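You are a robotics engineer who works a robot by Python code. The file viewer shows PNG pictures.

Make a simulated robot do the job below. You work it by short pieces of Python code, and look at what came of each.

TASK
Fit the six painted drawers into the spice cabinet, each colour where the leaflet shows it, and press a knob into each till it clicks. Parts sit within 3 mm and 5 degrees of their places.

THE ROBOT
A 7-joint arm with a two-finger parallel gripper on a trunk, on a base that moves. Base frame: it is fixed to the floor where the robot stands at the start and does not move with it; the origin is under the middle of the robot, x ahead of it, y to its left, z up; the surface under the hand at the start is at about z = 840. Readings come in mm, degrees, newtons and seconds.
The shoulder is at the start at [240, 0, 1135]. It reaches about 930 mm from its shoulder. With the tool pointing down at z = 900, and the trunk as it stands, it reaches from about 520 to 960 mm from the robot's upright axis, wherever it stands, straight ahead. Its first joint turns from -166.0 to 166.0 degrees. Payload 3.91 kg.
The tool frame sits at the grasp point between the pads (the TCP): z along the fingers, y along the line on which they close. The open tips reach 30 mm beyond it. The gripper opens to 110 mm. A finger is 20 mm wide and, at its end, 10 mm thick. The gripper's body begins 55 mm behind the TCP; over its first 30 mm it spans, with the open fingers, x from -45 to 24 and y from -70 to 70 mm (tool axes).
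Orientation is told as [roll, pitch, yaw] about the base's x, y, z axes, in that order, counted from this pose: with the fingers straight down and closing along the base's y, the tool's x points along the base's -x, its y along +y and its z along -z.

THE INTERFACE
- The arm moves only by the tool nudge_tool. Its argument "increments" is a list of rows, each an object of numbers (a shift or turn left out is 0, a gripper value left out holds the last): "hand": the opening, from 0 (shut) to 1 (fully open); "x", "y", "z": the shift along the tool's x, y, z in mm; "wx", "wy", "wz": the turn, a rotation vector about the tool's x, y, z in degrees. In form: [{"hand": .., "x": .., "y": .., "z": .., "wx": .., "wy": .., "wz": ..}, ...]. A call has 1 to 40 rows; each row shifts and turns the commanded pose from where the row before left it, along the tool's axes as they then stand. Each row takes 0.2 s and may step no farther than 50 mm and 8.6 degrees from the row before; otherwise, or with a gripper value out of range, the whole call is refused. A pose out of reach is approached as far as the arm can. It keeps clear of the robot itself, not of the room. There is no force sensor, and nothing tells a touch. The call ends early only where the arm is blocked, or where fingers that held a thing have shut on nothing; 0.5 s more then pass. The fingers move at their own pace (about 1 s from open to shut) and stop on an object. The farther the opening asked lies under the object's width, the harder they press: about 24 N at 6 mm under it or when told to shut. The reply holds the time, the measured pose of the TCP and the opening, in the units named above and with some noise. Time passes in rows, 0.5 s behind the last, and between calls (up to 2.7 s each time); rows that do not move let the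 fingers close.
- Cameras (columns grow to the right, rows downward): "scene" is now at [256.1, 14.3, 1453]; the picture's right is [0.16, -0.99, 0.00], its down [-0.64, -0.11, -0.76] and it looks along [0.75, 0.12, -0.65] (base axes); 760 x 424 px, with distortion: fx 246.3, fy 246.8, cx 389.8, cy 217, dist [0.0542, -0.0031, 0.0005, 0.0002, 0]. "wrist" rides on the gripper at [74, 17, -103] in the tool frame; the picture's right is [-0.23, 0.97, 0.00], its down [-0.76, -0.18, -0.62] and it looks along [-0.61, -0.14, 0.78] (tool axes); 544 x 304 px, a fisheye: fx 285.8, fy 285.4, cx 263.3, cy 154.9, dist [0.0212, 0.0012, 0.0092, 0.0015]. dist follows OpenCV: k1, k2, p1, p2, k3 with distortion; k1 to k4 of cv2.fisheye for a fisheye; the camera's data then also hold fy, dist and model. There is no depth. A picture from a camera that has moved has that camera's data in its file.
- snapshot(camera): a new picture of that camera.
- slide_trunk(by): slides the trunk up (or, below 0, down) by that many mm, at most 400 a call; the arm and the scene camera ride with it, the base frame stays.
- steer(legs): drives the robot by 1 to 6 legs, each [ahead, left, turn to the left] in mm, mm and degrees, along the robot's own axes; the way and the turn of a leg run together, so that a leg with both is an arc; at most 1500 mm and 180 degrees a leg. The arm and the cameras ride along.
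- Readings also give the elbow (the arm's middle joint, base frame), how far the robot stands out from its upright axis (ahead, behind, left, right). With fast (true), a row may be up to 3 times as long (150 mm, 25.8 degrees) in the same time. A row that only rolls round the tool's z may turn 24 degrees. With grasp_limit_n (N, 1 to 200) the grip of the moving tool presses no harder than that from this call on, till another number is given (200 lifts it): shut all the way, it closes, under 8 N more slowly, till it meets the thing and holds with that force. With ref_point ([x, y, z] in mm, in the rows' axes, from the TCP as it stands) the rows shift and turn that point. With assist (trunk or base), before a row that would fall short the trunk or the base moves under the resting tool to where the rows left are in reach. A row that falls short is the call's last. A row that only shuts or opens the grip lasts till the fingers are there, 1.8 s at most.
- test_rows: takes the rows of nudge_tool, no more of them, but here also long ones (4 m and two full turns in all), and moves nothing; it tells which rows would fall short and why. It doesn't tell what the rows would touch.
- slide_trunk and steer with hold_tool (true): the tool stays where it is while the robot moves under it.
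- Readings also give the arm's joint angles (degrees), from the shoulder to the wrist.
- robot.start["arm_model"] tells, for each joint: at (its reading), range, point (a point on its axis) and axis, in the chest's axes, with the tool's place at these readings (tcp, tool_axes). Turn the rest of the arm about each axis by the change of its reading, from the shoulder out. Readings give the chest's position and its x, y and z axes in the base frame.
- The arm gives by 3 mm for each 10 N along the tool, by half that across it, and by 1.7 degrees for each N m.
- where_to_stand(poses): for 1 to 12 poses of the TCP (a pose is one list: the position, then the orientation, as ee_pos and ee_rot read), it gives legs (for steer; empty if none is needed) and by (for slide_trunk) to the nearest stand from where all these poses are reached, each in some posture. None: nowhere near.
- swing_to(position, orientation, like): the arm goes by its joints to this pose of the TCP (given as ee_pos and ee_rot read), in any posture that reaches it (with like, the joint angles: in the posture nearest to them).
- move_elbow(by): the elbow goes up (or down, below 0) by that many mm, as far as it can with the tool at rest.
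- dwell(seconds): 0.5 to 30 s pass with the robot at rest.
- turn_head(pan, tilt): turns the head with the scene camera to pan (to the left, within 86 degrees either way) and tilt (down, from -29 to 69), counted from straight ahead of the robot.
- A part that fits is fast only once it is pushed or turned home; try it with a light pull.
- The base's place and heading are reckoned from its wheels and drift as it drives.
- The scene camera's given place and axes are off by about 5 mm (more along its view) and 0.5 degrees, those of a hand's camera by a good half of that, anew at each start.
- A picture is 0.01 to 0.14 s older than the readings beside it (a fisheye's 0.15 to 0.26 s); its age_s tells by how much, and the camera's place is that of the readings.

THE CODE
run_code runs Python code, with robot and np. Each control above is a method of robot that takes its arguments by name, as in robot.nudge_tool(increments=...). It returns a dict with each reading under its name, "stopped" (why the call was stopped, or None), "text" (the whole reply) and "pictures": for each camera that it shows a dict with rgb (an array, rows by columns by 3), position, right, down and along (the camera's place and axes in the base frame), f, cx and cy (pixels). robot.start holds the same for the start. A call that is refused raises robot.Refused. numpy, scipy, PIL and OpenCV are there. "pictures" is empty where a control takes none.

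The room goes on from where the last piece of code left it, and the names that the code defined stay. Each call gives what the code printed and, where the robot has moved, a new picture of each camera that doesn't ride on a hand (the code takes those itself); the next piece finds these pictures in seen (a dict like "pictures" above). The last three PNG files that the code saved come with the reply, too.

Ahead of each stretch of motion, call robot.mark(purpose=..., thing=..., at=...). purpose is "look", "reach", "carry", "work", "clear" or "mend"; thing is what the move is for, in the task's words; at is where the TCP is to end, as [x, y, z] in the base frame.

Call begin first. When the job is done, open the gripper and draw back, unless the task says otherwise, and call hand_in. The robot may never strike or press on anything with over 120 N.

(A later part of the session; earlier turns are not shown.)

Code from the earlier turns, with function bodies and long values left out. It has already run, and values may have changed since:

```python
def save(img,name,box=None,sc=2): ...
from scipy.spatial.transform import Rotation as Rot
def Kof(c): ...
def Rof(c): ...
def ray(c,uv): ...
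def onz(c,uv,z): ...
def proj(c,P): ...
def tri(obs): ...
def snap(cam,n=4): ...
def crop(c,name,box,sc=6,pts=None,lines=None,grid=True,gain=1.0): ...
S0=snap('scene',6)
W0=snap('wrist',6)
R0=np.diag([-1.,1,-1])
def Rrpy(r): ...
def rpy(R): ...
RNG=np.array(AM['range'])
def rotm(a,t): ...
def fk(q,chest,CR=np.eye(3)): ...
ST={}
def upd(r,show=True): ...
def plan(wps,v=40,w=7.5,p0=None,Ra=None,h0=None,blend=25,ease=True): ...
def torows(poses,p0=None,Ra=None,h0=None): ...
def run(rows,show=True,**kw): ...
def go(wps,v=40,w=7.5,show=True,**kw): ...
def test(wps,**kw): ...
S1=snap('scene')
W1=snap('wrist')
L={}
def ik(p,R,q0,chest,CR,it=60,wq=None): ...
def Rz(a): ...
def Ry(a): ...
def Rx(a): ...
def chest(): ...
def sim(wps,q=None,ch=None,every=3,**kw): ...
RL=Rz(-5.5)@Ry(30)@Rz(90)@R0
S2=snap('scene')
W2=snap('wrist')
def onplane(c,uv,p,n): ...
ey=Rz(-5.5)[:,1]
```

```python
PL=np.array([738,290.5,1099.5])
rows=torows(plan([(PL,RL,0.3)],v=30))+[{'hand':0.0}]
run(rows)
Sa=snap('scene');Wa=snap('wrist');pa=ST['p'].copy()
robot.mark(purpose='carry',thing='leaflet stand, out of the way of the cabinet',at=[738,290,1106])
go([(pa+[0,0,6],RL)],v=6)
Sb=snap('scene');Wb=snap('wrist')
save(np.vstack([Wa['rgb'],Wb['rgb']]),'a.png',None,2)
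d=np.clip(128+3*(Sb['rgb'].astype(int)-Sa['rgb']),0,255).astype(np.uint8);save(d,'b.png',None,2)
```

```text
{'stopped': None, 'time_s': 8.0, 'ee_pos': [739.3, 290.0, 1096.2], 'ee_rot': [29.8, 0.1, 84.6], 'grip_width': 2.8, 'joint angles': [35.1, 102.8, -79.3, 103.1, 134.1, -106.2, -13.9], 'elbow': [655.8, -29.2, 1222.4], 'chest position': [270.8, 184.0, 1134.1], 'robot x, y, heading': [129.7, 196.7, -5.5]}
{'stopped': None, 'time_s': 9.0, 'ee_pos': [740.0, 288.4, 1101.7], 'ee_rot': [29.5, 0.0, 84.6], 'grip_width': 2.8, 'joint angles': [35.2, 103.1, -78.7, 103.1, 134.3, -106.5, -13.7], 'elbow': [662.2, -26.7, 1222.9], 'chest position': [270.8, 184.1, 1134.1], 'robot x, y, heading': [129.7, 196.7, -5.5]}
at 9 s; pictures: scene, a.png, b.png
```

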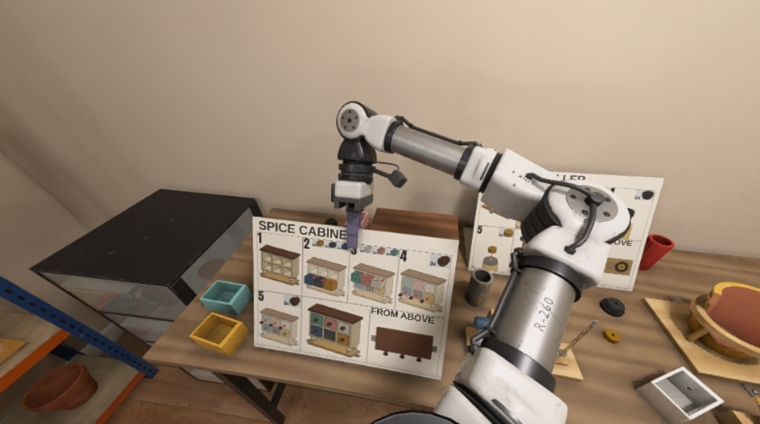

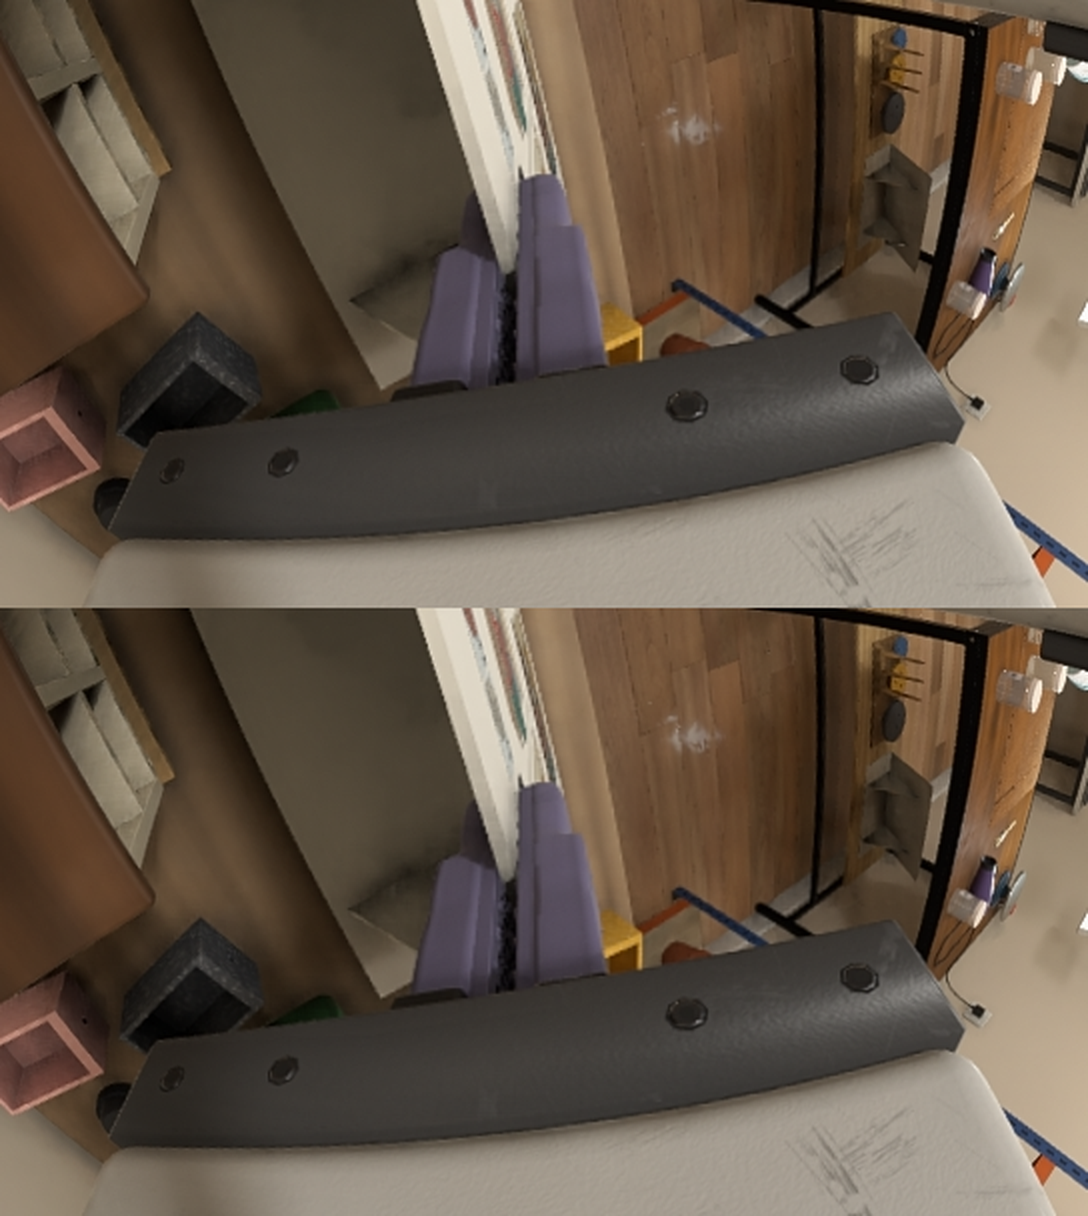

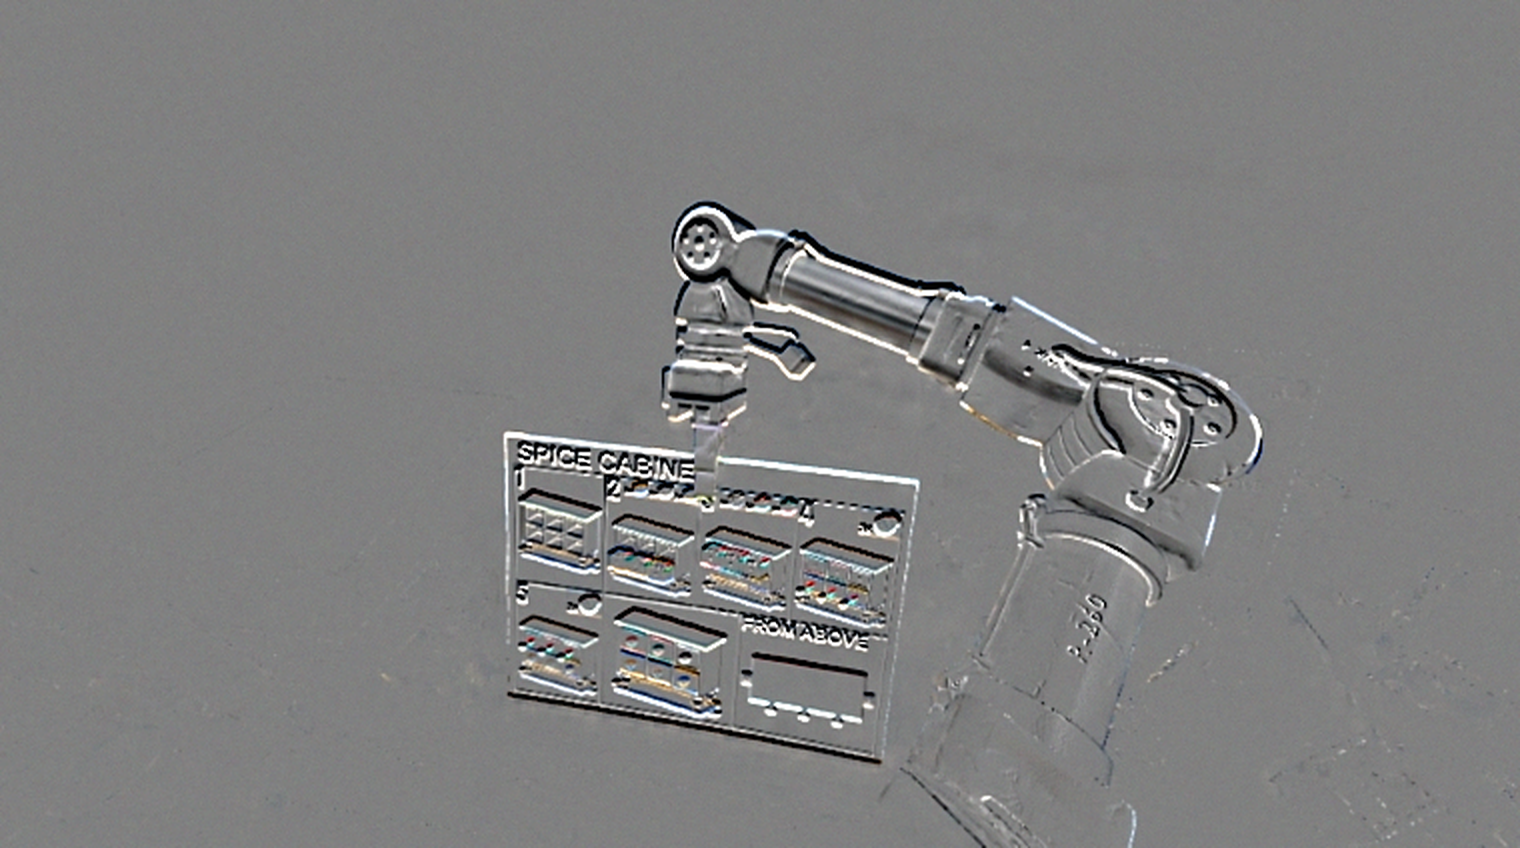

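```python
def chest_after(a,l,t=0,dz=0):
    x,y,h=ST['r']['robot x, y, heading'];b=np.array([x,y,0])+Rz(h)@[a,l,0]
    return b+Rz(h+t)@[141.5,1,0]+[0,0,ST['r']['chest position'][2]+dz],Rz(h+t)
q1=sim([([735,290,1180],RL)],every=9)
for a,l,yw in[(0,690,0),(40,690,0),(40,560,0),(0,560,-20),(0,480,-35),(0,400,-45),(0,330,-90)]:
    print('---',a,l,yw,chest_after(a,l)[0]);d=Rz(-5.5)@[a,l,0]
    c=np.array([880,965,0]);tp=c+Rz(yw-5.5)@[60,0,0]
    sim([(tp+[0,0,1165],Rz(yw)@RL),(tp+[0,0,1128],Rz(yw)@RL)],q=q1,ch=chest_after(a,l),p0=np.array([735,290,1180])+d,Ra=RL,every=5)
```

```text
0 [ 739.3  288.6 1112.4] q [  35.3  104.3  -78.2  102.4  135.6 -107.   -13.9] err 0.0 0.0 elbow [ 655.6  -26.2 1230. ] wrist [ 840.   279.1 1290.6]
3 [ 735.  290. 1180.] q [  34.4  109.6  -73.4   97.4  142.2 -111.9  -12.3] err 0.0 0.0 elbow [ 649.7  -14.9 1264.1] wrist [ 837.   280.2 1357.5]
--- 0 690 0 [ 336.8  871.  1134.1]
0 [ 815.9  975.  1178.4] q [  33.3  109.4  -74.5   94.6  141.  -112.9  -14.2] err 0.0 0.0 elbow [ 719.8  677.1 1262.7] wrist [ 917.9  965.1 1355.9]
3 [ 924.6  961.2 1165.4] q [  22.8  115.3  -92.3   69.3  138.7 -115.   -35.6] err 3.4 0.9 elbow [ 740.2  737.7 1286.4] wrist [1026.6  951.3 1343. ]
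5 [ 939.7  959.2 1128. ] q [  21.8  112.   -94.4   68.3  135.4 -113.9  -37.7] err 0.0 0.0 elbow [ 750.   739.1 1266.4] wrist [1041.8  949.4 1305.5]
--- 40 690 0 [ 376.6  867.1 1134.1]
0 [ 855.3  971.  1177.8] q [  33.4  109.4  -74.5   94.7  141.  -112.9  -14.2] err 0.0 0.0 elbow [ 759.5  672.9 1262.5] wrist [ 957.3  961.2 1355.4]
4 [ 939.7  959.2 1128. ] q [  27.2  109.3  -86.8   79.7  134.5 -112.8  -29.2] err 0.0 0.0 elbow [ 780.8  704.2 1254.7] wrist [1041.8  949.4 1305.5]
--- 40 560 0 [ 364.1  737.7 1134.1]
0 [ 837.5  853.  1178.8] q [  32.3  109.6  -74.4   95.2  141.5 -112.   -12.7] err 0.0 0.0 elbow [ 750.2  549.2 1263.6] wrist [ 939.6  843.2 1356.3]
5 [ 939.7  959.2 1141.1] q [   7.5  108.1  -87.4   64.7  133.4 -113.7  -22.7] err 0.0 0.0 elbow [ 804.5  685.7 1247.6] wrist [1041.8  949.4 1318.6]
6 [ 939.7  959.2 1128. ] q [   7.9  107.3  -88.1   66.   132.9 -112.4  -22.9] err 0.0 0.0 elbow [ 805.9  682.6 1242.3] wrist [1041.8  949.4 1305.5]
--- 0 560 -20 [ 324.3  741.6 1134.1]
0 [ 800.7  855.  1178.8] q [  32.7  109.5  -74.5   94.9  141.5 -111.6  -11.9] err 0.0 0.0 elbow [ 709.1  550.9 1263.4] wrist [ 902.5  842.2 1356.3]
5 [ 934.2  939.2 1142.3] q [  12.1  106.1  -84.5   62.7  132.4 -109.1   -8.9] err 0.0 0.0 elbow [ 763.3  661.2 1237.2] wrist [1026.7  895.  1319.9]
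6 [ 934.2  939.2 1128. ] q [  12.6  104.9  -84.7   64.2  131.5 -107.9   -8.9] err 0.0 0.0 elbow [ 764.7  657.4 1229.6] wrist [1026.7  895.  1305.5]
--- 0 480 -35 [ 316.7  661.9 1134.1]
0 [ 791.   778.7 1179. ] q [  32.6  109.6  -74.3   95.2  141.7 -111.   -10.8] err 0.0 0.0 elbow [ 701.6  471.7 1263.7] wrist [ 892.5  764.6 1356.5]
5 [ 915.4  914.8 1164.8] q [   9.2  106.9  -81.5   64.1  132.7 -102.6    7.7] err 0.0 0.0 elbow [ 756.8  599.  1243.7] wrist [ 996.1  851.7 1342.3]
7 [ 925.6  926.  1128. ] q [  8.4 103.  -81.7  64.7 128.9 -99.6   9.3] err 0.0 0.0 elbow [ 764.   602.2 1220.1] wrist [1003.6  859.4 1305.5]
--- 0 400 -45 [ 309.   582.3 1134.1]
0 [ 782.2  702.2 1179.1] q [  32.4  109.6  -74.3   95.3  141.9 -110.6  -10.2] err 0.0 0.0 elbow [ 694.6  393.3 1264. ] wrist [ 883.6  687.5 1356.6]
5 [ 887.2  869.5 1168.2] q [  7.6 107.  -80.4  67.5 132.5 -98.9  14.8] err 0.0 0.0 elbow [ 750.1  529.1 1245. ] wrist [ 964.7  802.4 1345.7]
8 [ 918.2  918.7 1128. ] q [  0.8 102.4 -81.1  60.9 125.4 -93.6  21.2] err 0.0 0.0 elbow [ 760.7  568.7 1216.6] wrist [ 983.4  839.6 1305.5]
--- 0 330 -90 [ 302.3  512.6 1134.1]
0 [ 770.   627.4 1179.5] q [  33.6  109.6  -73.8   96.7  142.3 -110.5   -9.8] err 0.0 0.0 elbow [ 683.9  317.6 1264.1] wrist [ 871.4  612.6 1357.1]
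5 [ 811.9  739.2 1173.7] q [ 23.7 107.  -74.3  90.7 136.  -93.4  24.2] err 0.0 0.0 elbow [ 716.5  366.3 1248.7] wrist [ 886.4  668.8 1351.2]
10 [ 854.1  851.7 1167.8] q [ 12.3 106.7 -76.   86.2 120.5 -78.   61.6] err 0.0 0.0 elbow [ 738.3  431.1 1245.6] wrist [ 874.2  751.2 1345.3]
14 [ 874.2  905.3 1128. ] q [  5.7 103.8 -79.4  85.3 107.3 -71.7  81.9] err 0.0 0.0 elbow [ 750.   469.3 1226.4] wrist [ 864.4  803.2 1305.5]
at 9 s; pictures: none, as the robot has not moved
```

```python
LEAF_HOME=dict(p=pa.copy(),R=RL)
robot.mark(purpose='carry',thing='leaflet stand, out of the way onto the side cabinet',at=[945,962,1125])
go([([735,290,1180],RL)],v=30)
upd(robot.steer(legs=[[20,590,0]]))
S3=snap('scene');W3=snap('wrist')
crop(S3,'a.png',(100,130,600,424),3,gain=1.4);crop(W3,'b.png',(0,0,544,304),2.5,gain=1.4)
```

```text
{'stopped': None, 'time_s': 10.3, 'ee_pos': [735.3, 291.3, 1181.1], 'ee_rot': [30.3, -0.1, 84.6], 'grip_width': 2.8, 'joint angles': [33.9, 109.0, -73.0, 97.1, 142.1, -112.3, -11.8], 'elbow': [650.9, -16.6, 1260.7], 'chest position': [270.8, 184.1, 1134.0], 'robot x, y, heading': [129.7, 196.7, -5.5]}
{'stopped': None, 'time_s': 15.6, 'ee_pos': [809.4, 870.1, 1180.2], 'ee_rot': [30.5, 0.0, 84.6], 'grip_width': 2.8, 'joint angles': [33.9, 109.0, -73.0, 97.0, 142.2, -112.4, -11.7], 'elbow': [726.7, 565.4, 1261.0], 'chest position': [345.5, 763.3, 1133.1], 'robot x, y, heading': [206.9, 776.4, -5.6]}
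at 16 s; pictures: scene, a.png, b.png
```

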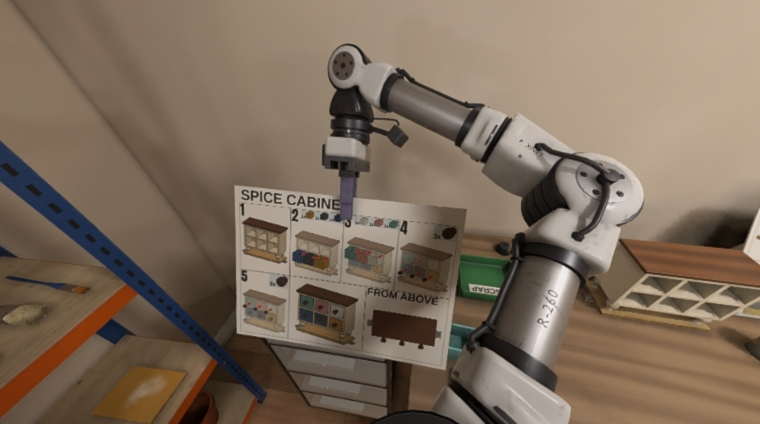

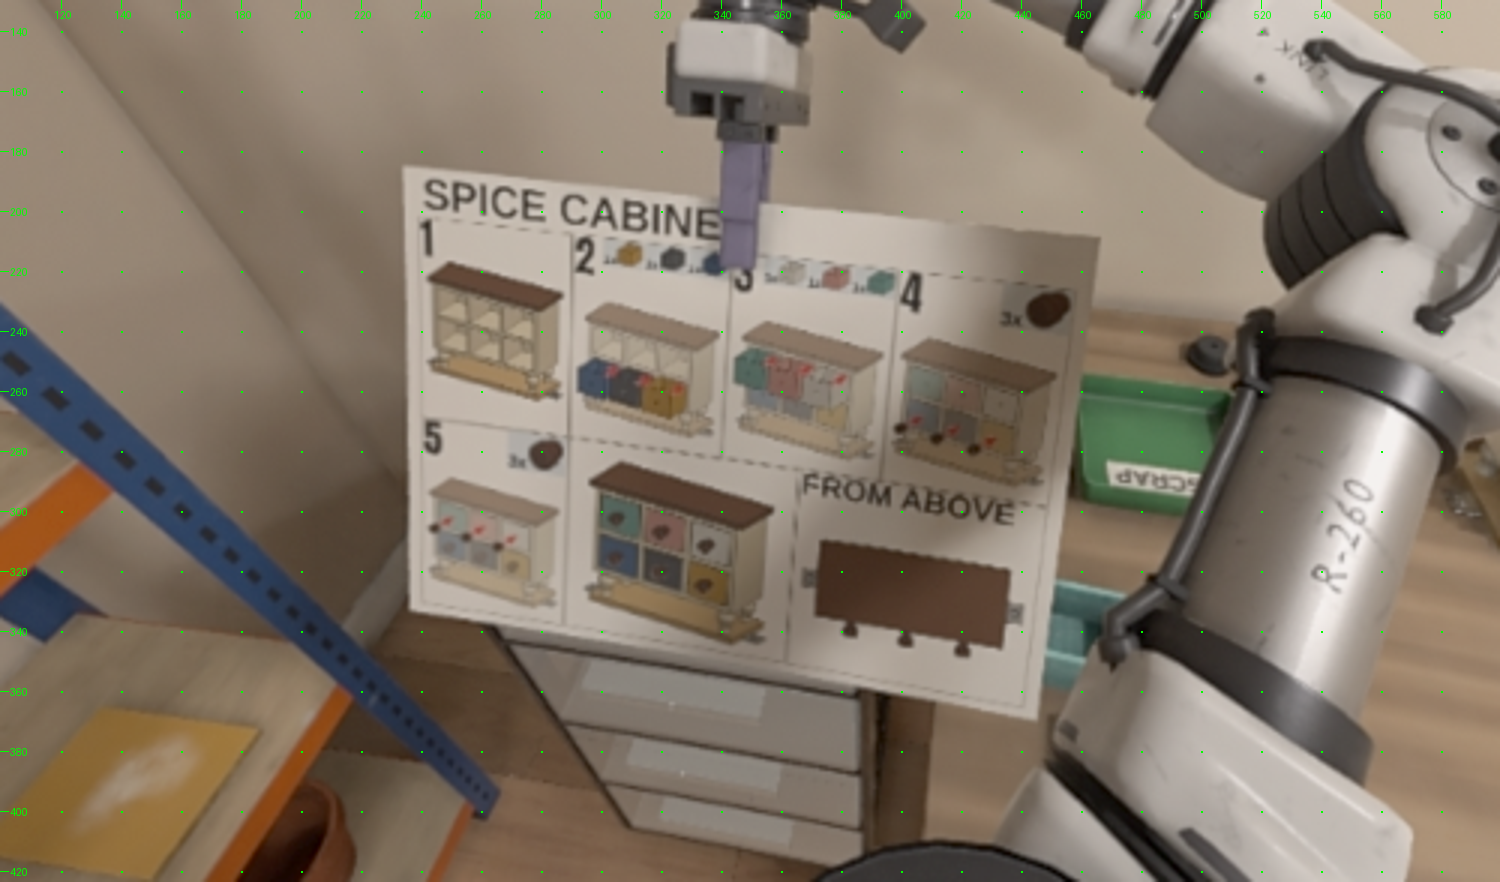

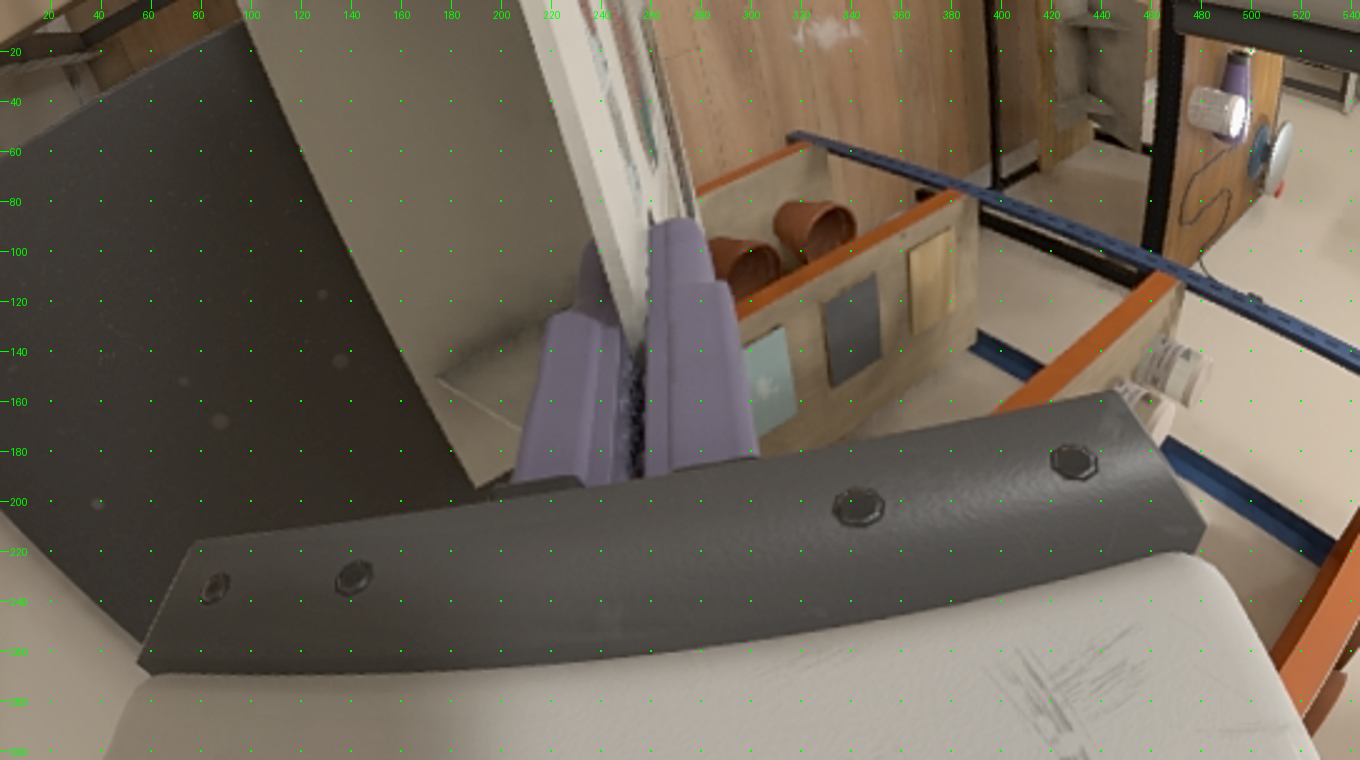

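```python
for a,b in[((87,167.5),(171,219.5)),((135.5,143.5),(146.5,237)),((128.5,117),(156,241)),((38.5,201),(193.5,201.5))]:
    print(tri([(W3,a),(S1,b)]))
print(onz(W3,[(96,8),(0,58),(0,205),(56,255)],878))
print(onz(S1,[(29,268.3),(160,188.3),(254,198),(167,285)],878))
print(onz(S3,[(309,405),(386,418)],0))
print(tri([(Wa,(190,195)),(W3,(190,195))]) if 0 else onz(Wa,(190,195),850))
```

```text
(array([976.6, 955.8, 894.3]), [array([ 0.4, -0. ]), array([ 0.2, -0.1])])
(array([896.7, 969.2, 892.4]), [array([0.9, 0.1]), array([ 0.6, -0.2])])
(array([883. , 929.6, 891.7]), [array([1.2, 0.1]), array([ 0.8, -0.3])])
(array([1076.2,  952.4,  893.2]), [array([-0.6,  0.2]), array([-0.3,  0.2])])
[[ 849.1  779.6  878. ]
 [ 988.5  762.8  878. ]
 [1141.4  924.3  878. ]
 [1146.5 1060.7  878. ]]
[[ 779.7 1188.9  878. ]
 [1169.3 1153.6  878. ]
 [1134.2  765.9  878. ]
 [ 743.7  798.9  878. ]]
[[ 771.6 1169.4    0. ]
 [ 747.6  803.4    0. ]]
[805.8 488.8 850. ]
at 16 s; pictures: none, as the robot has not moved
```

```python
def upd(r,show=True,sync=True):
    ST['r']=r; ST['mp']=np.array(r['ee_pos'],float); ST['mR']=Rrpy(r['ee_rot']); ST['w']=r['grip_width']
    if sync: ST['p']=ST['mp'].copy();ST['R']=ST['mR'].copy()
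    if show: print(r['stopped'],'t',r['time_s'],'pos',r['ee_pos'],'rot',r['ee_rot'],'w',r['grip_width'],'err',ST['mp']-ST['p'],Rot.from_matrix(ST['mR']@ST['R'].T).as_rotvec(degrees=True),'\n   q',r['joint angles'],'elb',r['elbow'],'chest',r['chest position'],'base',r['robot x, y, heading'])
    return r
def run(rows,show=True,**kw):
    for i in range(0,len(rows),40):
        r=robot.nudge_tool(increments=rows[i:i+40],**kw)
        for x in rows[i:i+40]:
            if 'hand' in x: ST['hand']=x['hand']
            ST['p']=ST['p']+ST['R']@[x.get(k,0) for k in 'xyz'];ST['R']=ST['R']@Rot.from_rotvec([x.get(k,0) for k in('wx','wy','wz')],degrees=True).as_matrix()
        upd(r,show,sync=False)
        if r['stopped']: print(r['text']); upd(r,False); raise RuntimeError('stopped')
    return r
RL2=Rz(-10)@RL
wp=[([935,962,1165],RL2),([938,965,1143],RL2,None,15)]
print(test(wp)['text']);go(wp,v=35)
S4=snap('scene');W4=snap('wrist')
crop(S4,'a.png',(150,130,500,400),4,gain=1.5);crop(W4,'b.png',(0,0,544,304),2.5,gain=1.5)
```

```text
7 rows
every row is in reach
None t 17.5 pos [937.8, 964.6, 1144.0] rot [30.1, -0.2, 74.7] w 2.8 err [-0.2 -0.4  1. ] [0.2 0.  0.2] 
   q [10.8, 106.3, -84.5, 64.1, 132.2, -112.3, -15.7] elb [787.1, 691.6, 1238.7] chest [345.9, 762.7, 1134.6] base [206.9, 776.6, -5.6]
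at 18 s; pictures: scene, a.png, b.png
```

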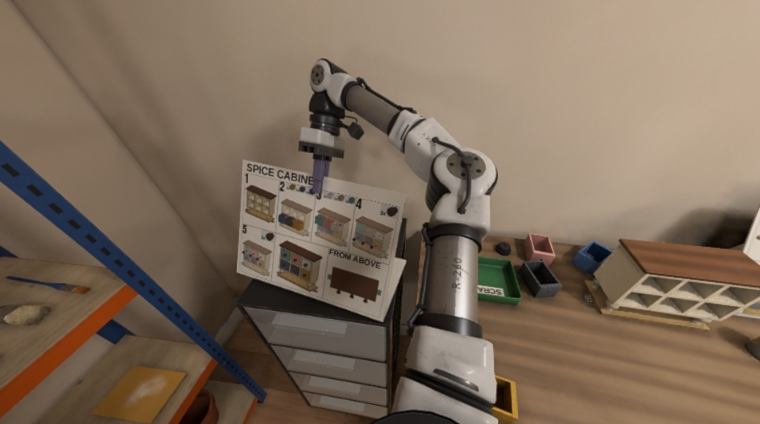

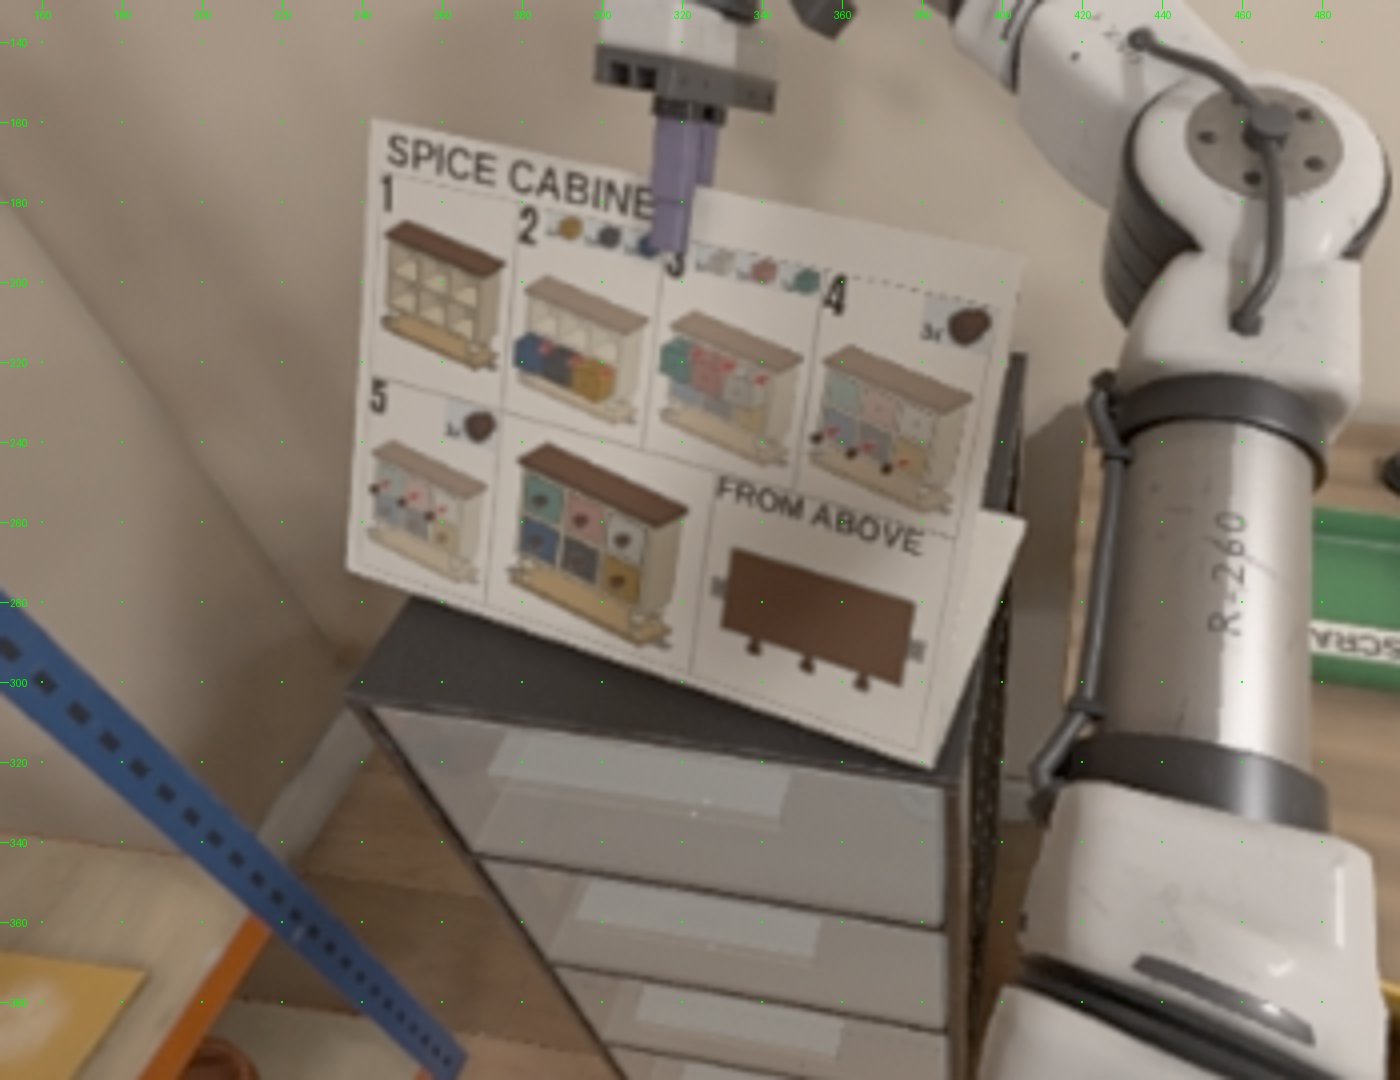

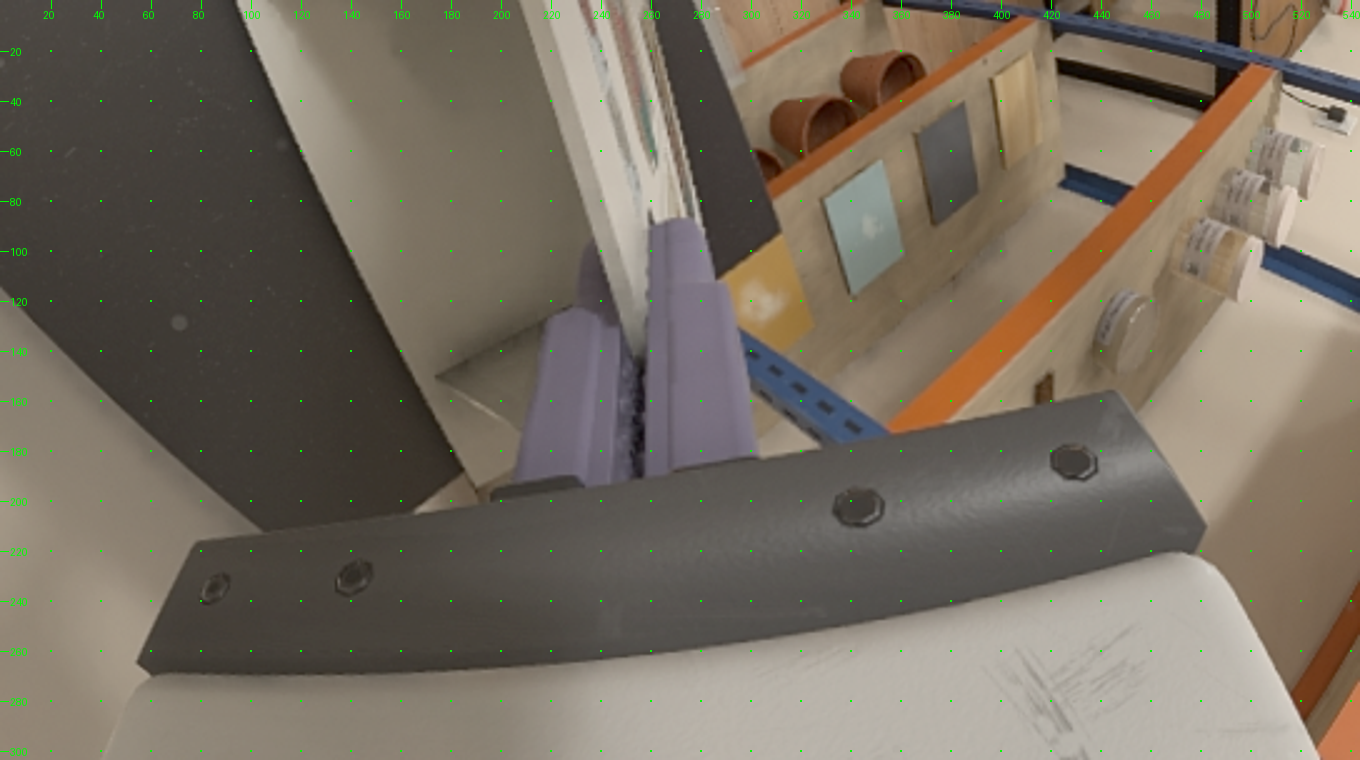

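```python
print(tri([(W3,(38.5,201)),(W4,(71.3,128.7))]),tri([(W3,(73,152)),(W4,(111.5,57.5))]))
zt=tri([(W3,(38.5,201)),(W4,(71.3,128.7))])[0][2]
z=float(np.clip(zt+246,1128,1138));go([([938,965,z],RL2)],v=5)
for k in range(4):
    if ST['mp'][2]-ST['p'][2]>2.2: break
    go([(ST['p']-[0,0,3],RL2)],v=4)
W5=snap('wrist');crop(W5,'b.png',(0,0,544,304),2.5,gain=1.5)
```

```text
(array([1082.2,  957.9,  881.4]), [array([0.2, 0. ]), array([-0.2, -0. ])]) (array([984. , 928.7, 878.9]), [array([-0.2, -0.1]), array([0.3, 0.1])])
None t 18.7 pos [937.4, 964.9, 1136.9] rot [30.1, -0.1, 74.7] w 2.8 err [-0.6 -0.1  8.9] [0.1 0.1 0.2] 
   q [10.9, 105.4, -84.4, 64.7, 131.4, -111.9, -15.6] elb [787.1, 690.8, 1231.7] chest [343.7, 761.2, 1135.8] base [206.9, 776.5, -5.6]
at 19 s; pictures: scene, b.png
```

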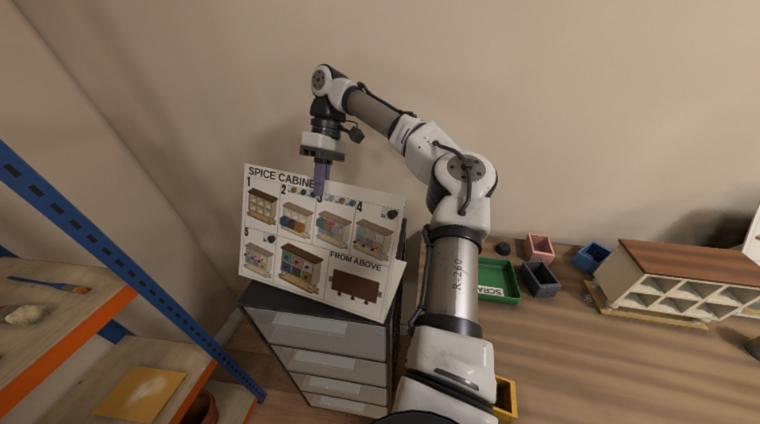

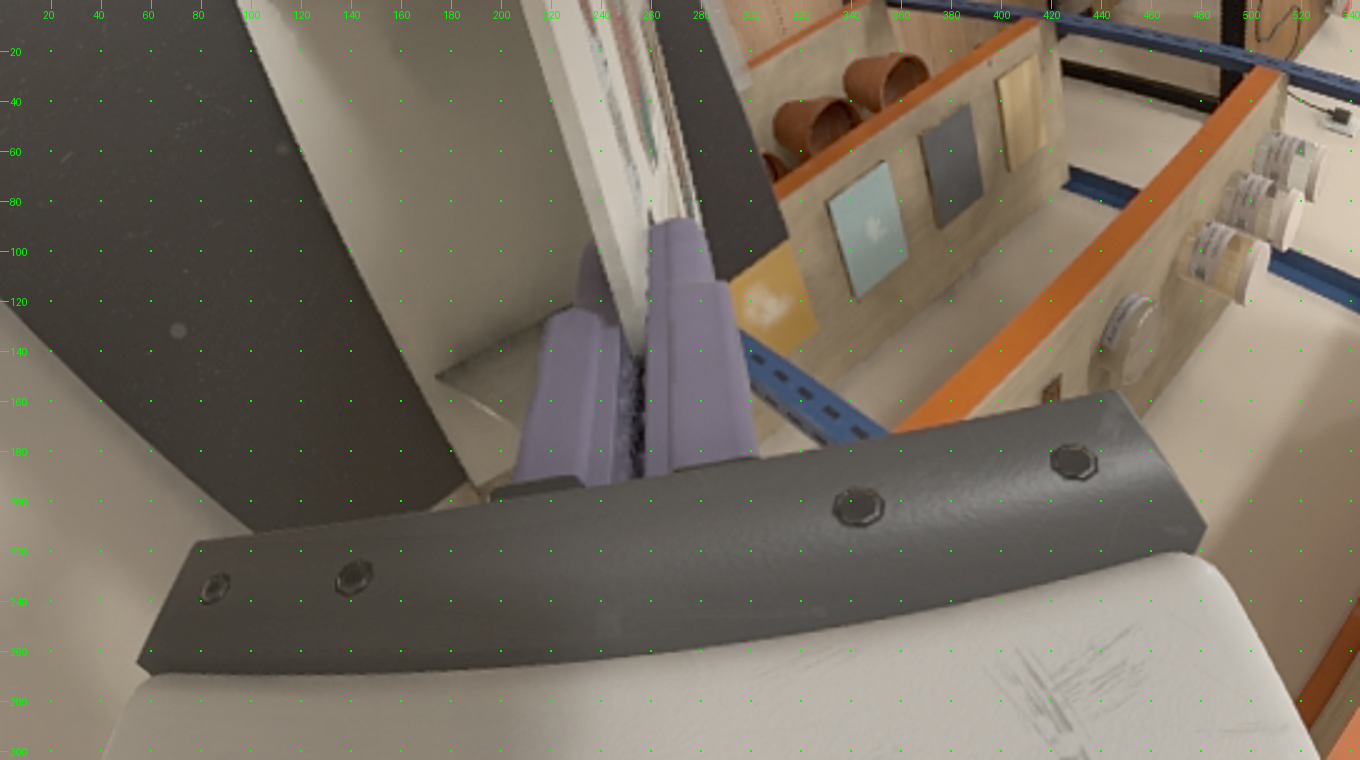

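```python
LEAF_PARK=dict(p=ST['mp'].copy(),R=RL2,base=ST['r']['robot x, y, heading'],W=W5,S=snap('scene'))
crop(S4,'a.png',(480,215,660,325),8,gain=1.6)
crop(Wa,'b.png',(0,140,180,280),8,gain=1.9)
crop(W2,'c.png',(0,90,160,230),8,gain=1.8)
```

```text
at 19 s; pictures: a.png, b.png, c.png
```

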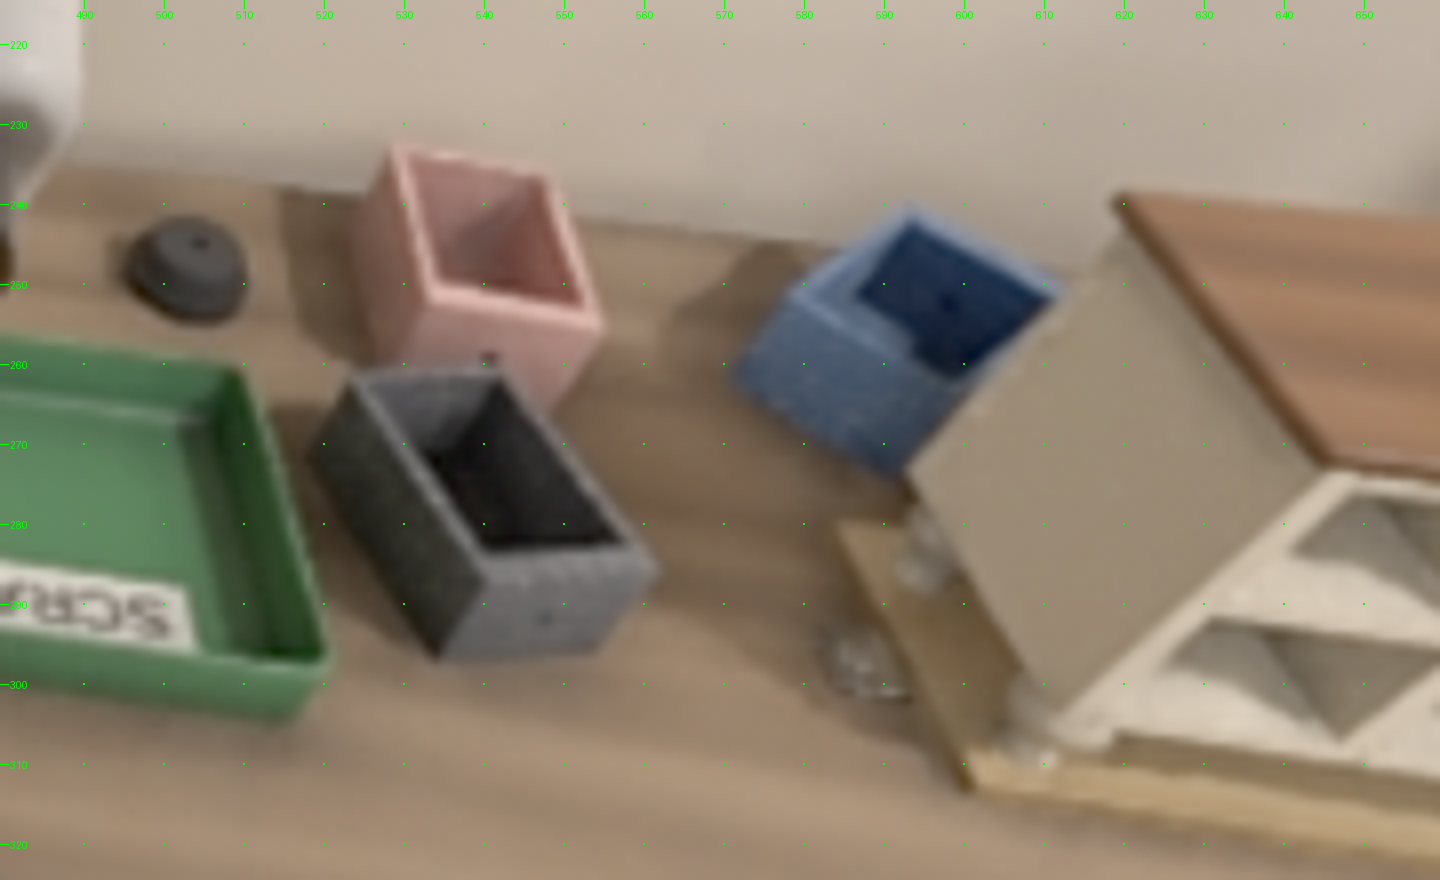

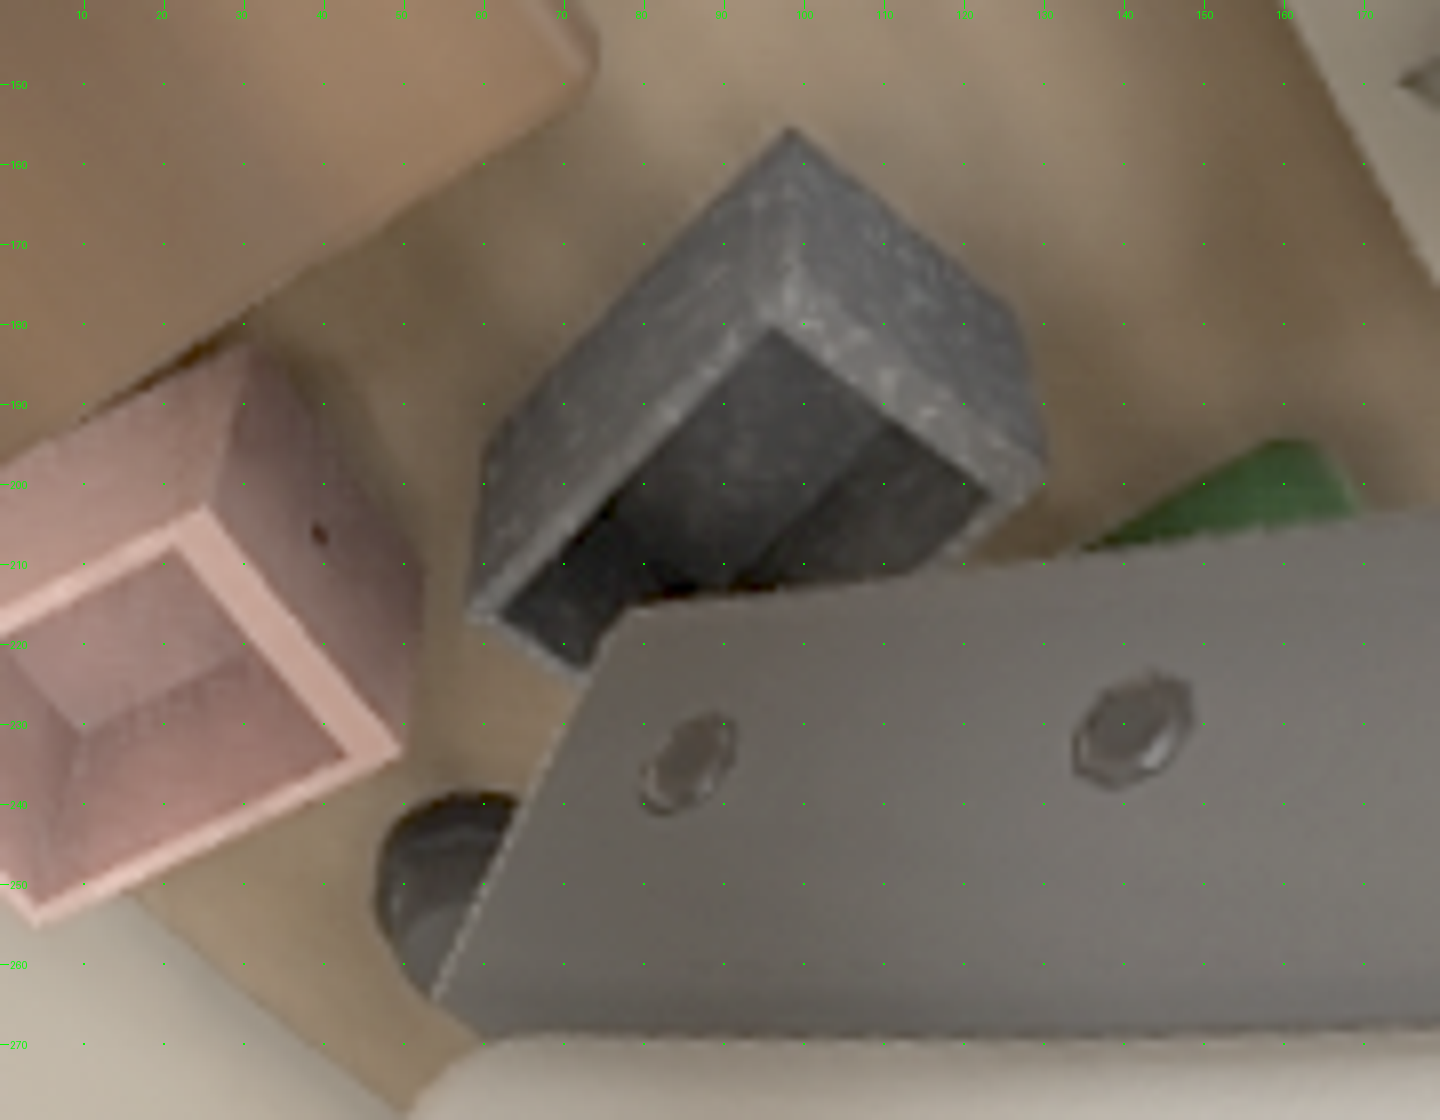

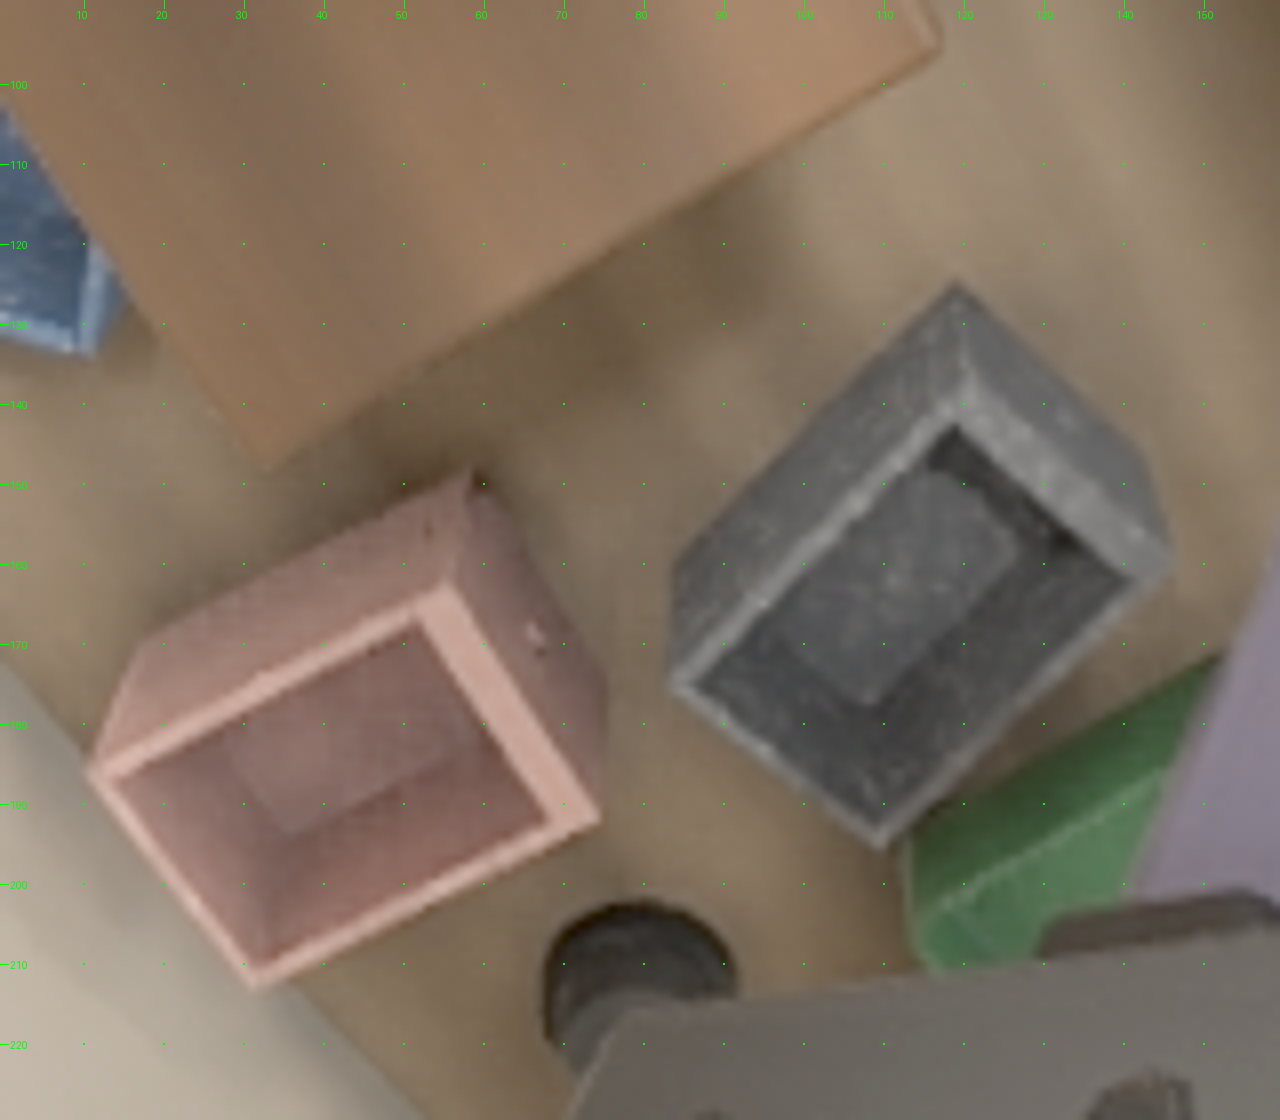

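```python
for z in(888,893):
    print('z',z)
    for n,c,uv in[('blue',S4,[(578,251),(593.5,239.8),(613,250.5)]),('pink',S4,[(528.5,232.8),(548.5,236),(555,255.5),(533,253)]),('char',S4,[(523,261),(542.5,260),(562,286.5),(541,287.5)]),('pink',W2,[(10.5,186),(31.5,213),(74.5,191.7),(55.5,162)]),('char',W2,[(83,175),(109.3,195.7),(146,159.5),(120,137)]),('blue',W2,[(11.5,134),(13,121),(0,131.5)]),('yel',S1,[(189,335.5),(221.5,348),(242,321.3),(211.5,311.7)]),('teal',S1,[(199.3,298.3),(230.5,304.5),(246.5,284),(216.5,279)]),('white',W0,[(244.7,40),(217,9.7),(173.7,47.7),(199.8,75.2)])]:
        P=onz(c,uv,z);print(n,P[:,:2].ravel(),np.linalg.norm(P-np.roll(P,1,0),axis=1))
print(onz(S4,[(618.5,238.7),(645.5,272)],1012),onz(S4,[(490,235.5),(580,245),(583.5,280),(600.5,313)],840))
print(onz(W4,[(0,115),(103,211)],880))
crop(W1,'a.png',(60,0,200,100),8)
crop(S4,'b.png',(600,180,760,380),6,gain=1.4)
```

```text
z 888
blue [1005.9  245.6 1057.3  177.3 1016.2  146.9] [99.3 85.6 51.1]
pink [1074.1  359.9 1063.9  303.6  982.4  318.5  987.1  377.2] [88.7 57.2 82.8 58.9]
char [953.8 416.3 962.1 360.5 875.8 346.7 867.9 400.7] [87.3 56.4 87.4 54.6]
pink [1061.3  320.7 1070.8  375.3  988.9  390.   978.6  334.6] [83.8 55.4 83.2 56.4]
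char [959.7 376.  950.8 430.4 868.2 413.9 879.4 360.3] [81.8 55.  84.3 54.7]
blue [1002.2  264.1  988.2  251.7 1013.3  251.3] [16.9 18.7 25.2]
yel [616.9 645.3 594.6 560.2 652.3 548.6 671.8 631.9] [56.5 88.  58.9 85.6]
teal [704.4 683.1 691.6 598.4 749.8 590.3 761.  676.2] [57.  85.7 58.8 86.6]
white [ 599.5 -284.8  547.8 -309.7  582.4 -386.5  634.6 -363.6] [86.2 57.4 84.3 57. ]
z 893
blue [1001.1  250.2 1052.   182.5 1011.3  152.3] [98.4 84.8 50.7]
pink [1068.6  363.5 1058.5  307.7  977.8  322.5  982.5  380.7] [87.9 56.7 82.1 58.4]
char [949.4 419.4 957.7 364.1 872.2 350.4 864.3 404. ] [86.5 55.9 86.6 54.1]
pink [1058.   319.2 1067.4  373.1  986.5  387.7  976.4  332.9] [82.7 54.7 82.1 55.7]
char [957.7 373.9 949.  427.5 867.4 411.2 878.4 358.3] [80.7 54.3 83.2 54. ]
blue [ 999.7  263.3  985.8  251.1 1010.7  250.7] [16.7 18.5 24.9]
yel [614.8 641.2 592.8 556.9 650.  545.4 669.3 628. ] [56.  87.2 58.3 84.8]
teal [701.6 678.7 688.9 594.8 746.6 586.7 757.7 671.9] [56.5 84.9 58.3 85.9]
white [ 598.2 -284.2  547.1 -308.8  581.4 -384.6  632.8 -361.9] [85.1 56.7 83.2 56.3]
[[ 935.2  247.9 1012. ]
 [ 837.6  254.9 1012. ]] [[1102.3  460.7  840. ]
 [1079.7  182.1  840. ]
 [ 938.8  241.8  840. ]
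 [ 839.   252.6  840. ]]
[[1134.4  878.3  880. ]
 [1149.8 1077.5  880. ]]
at 19 s; pictures: a.png, b.png
```

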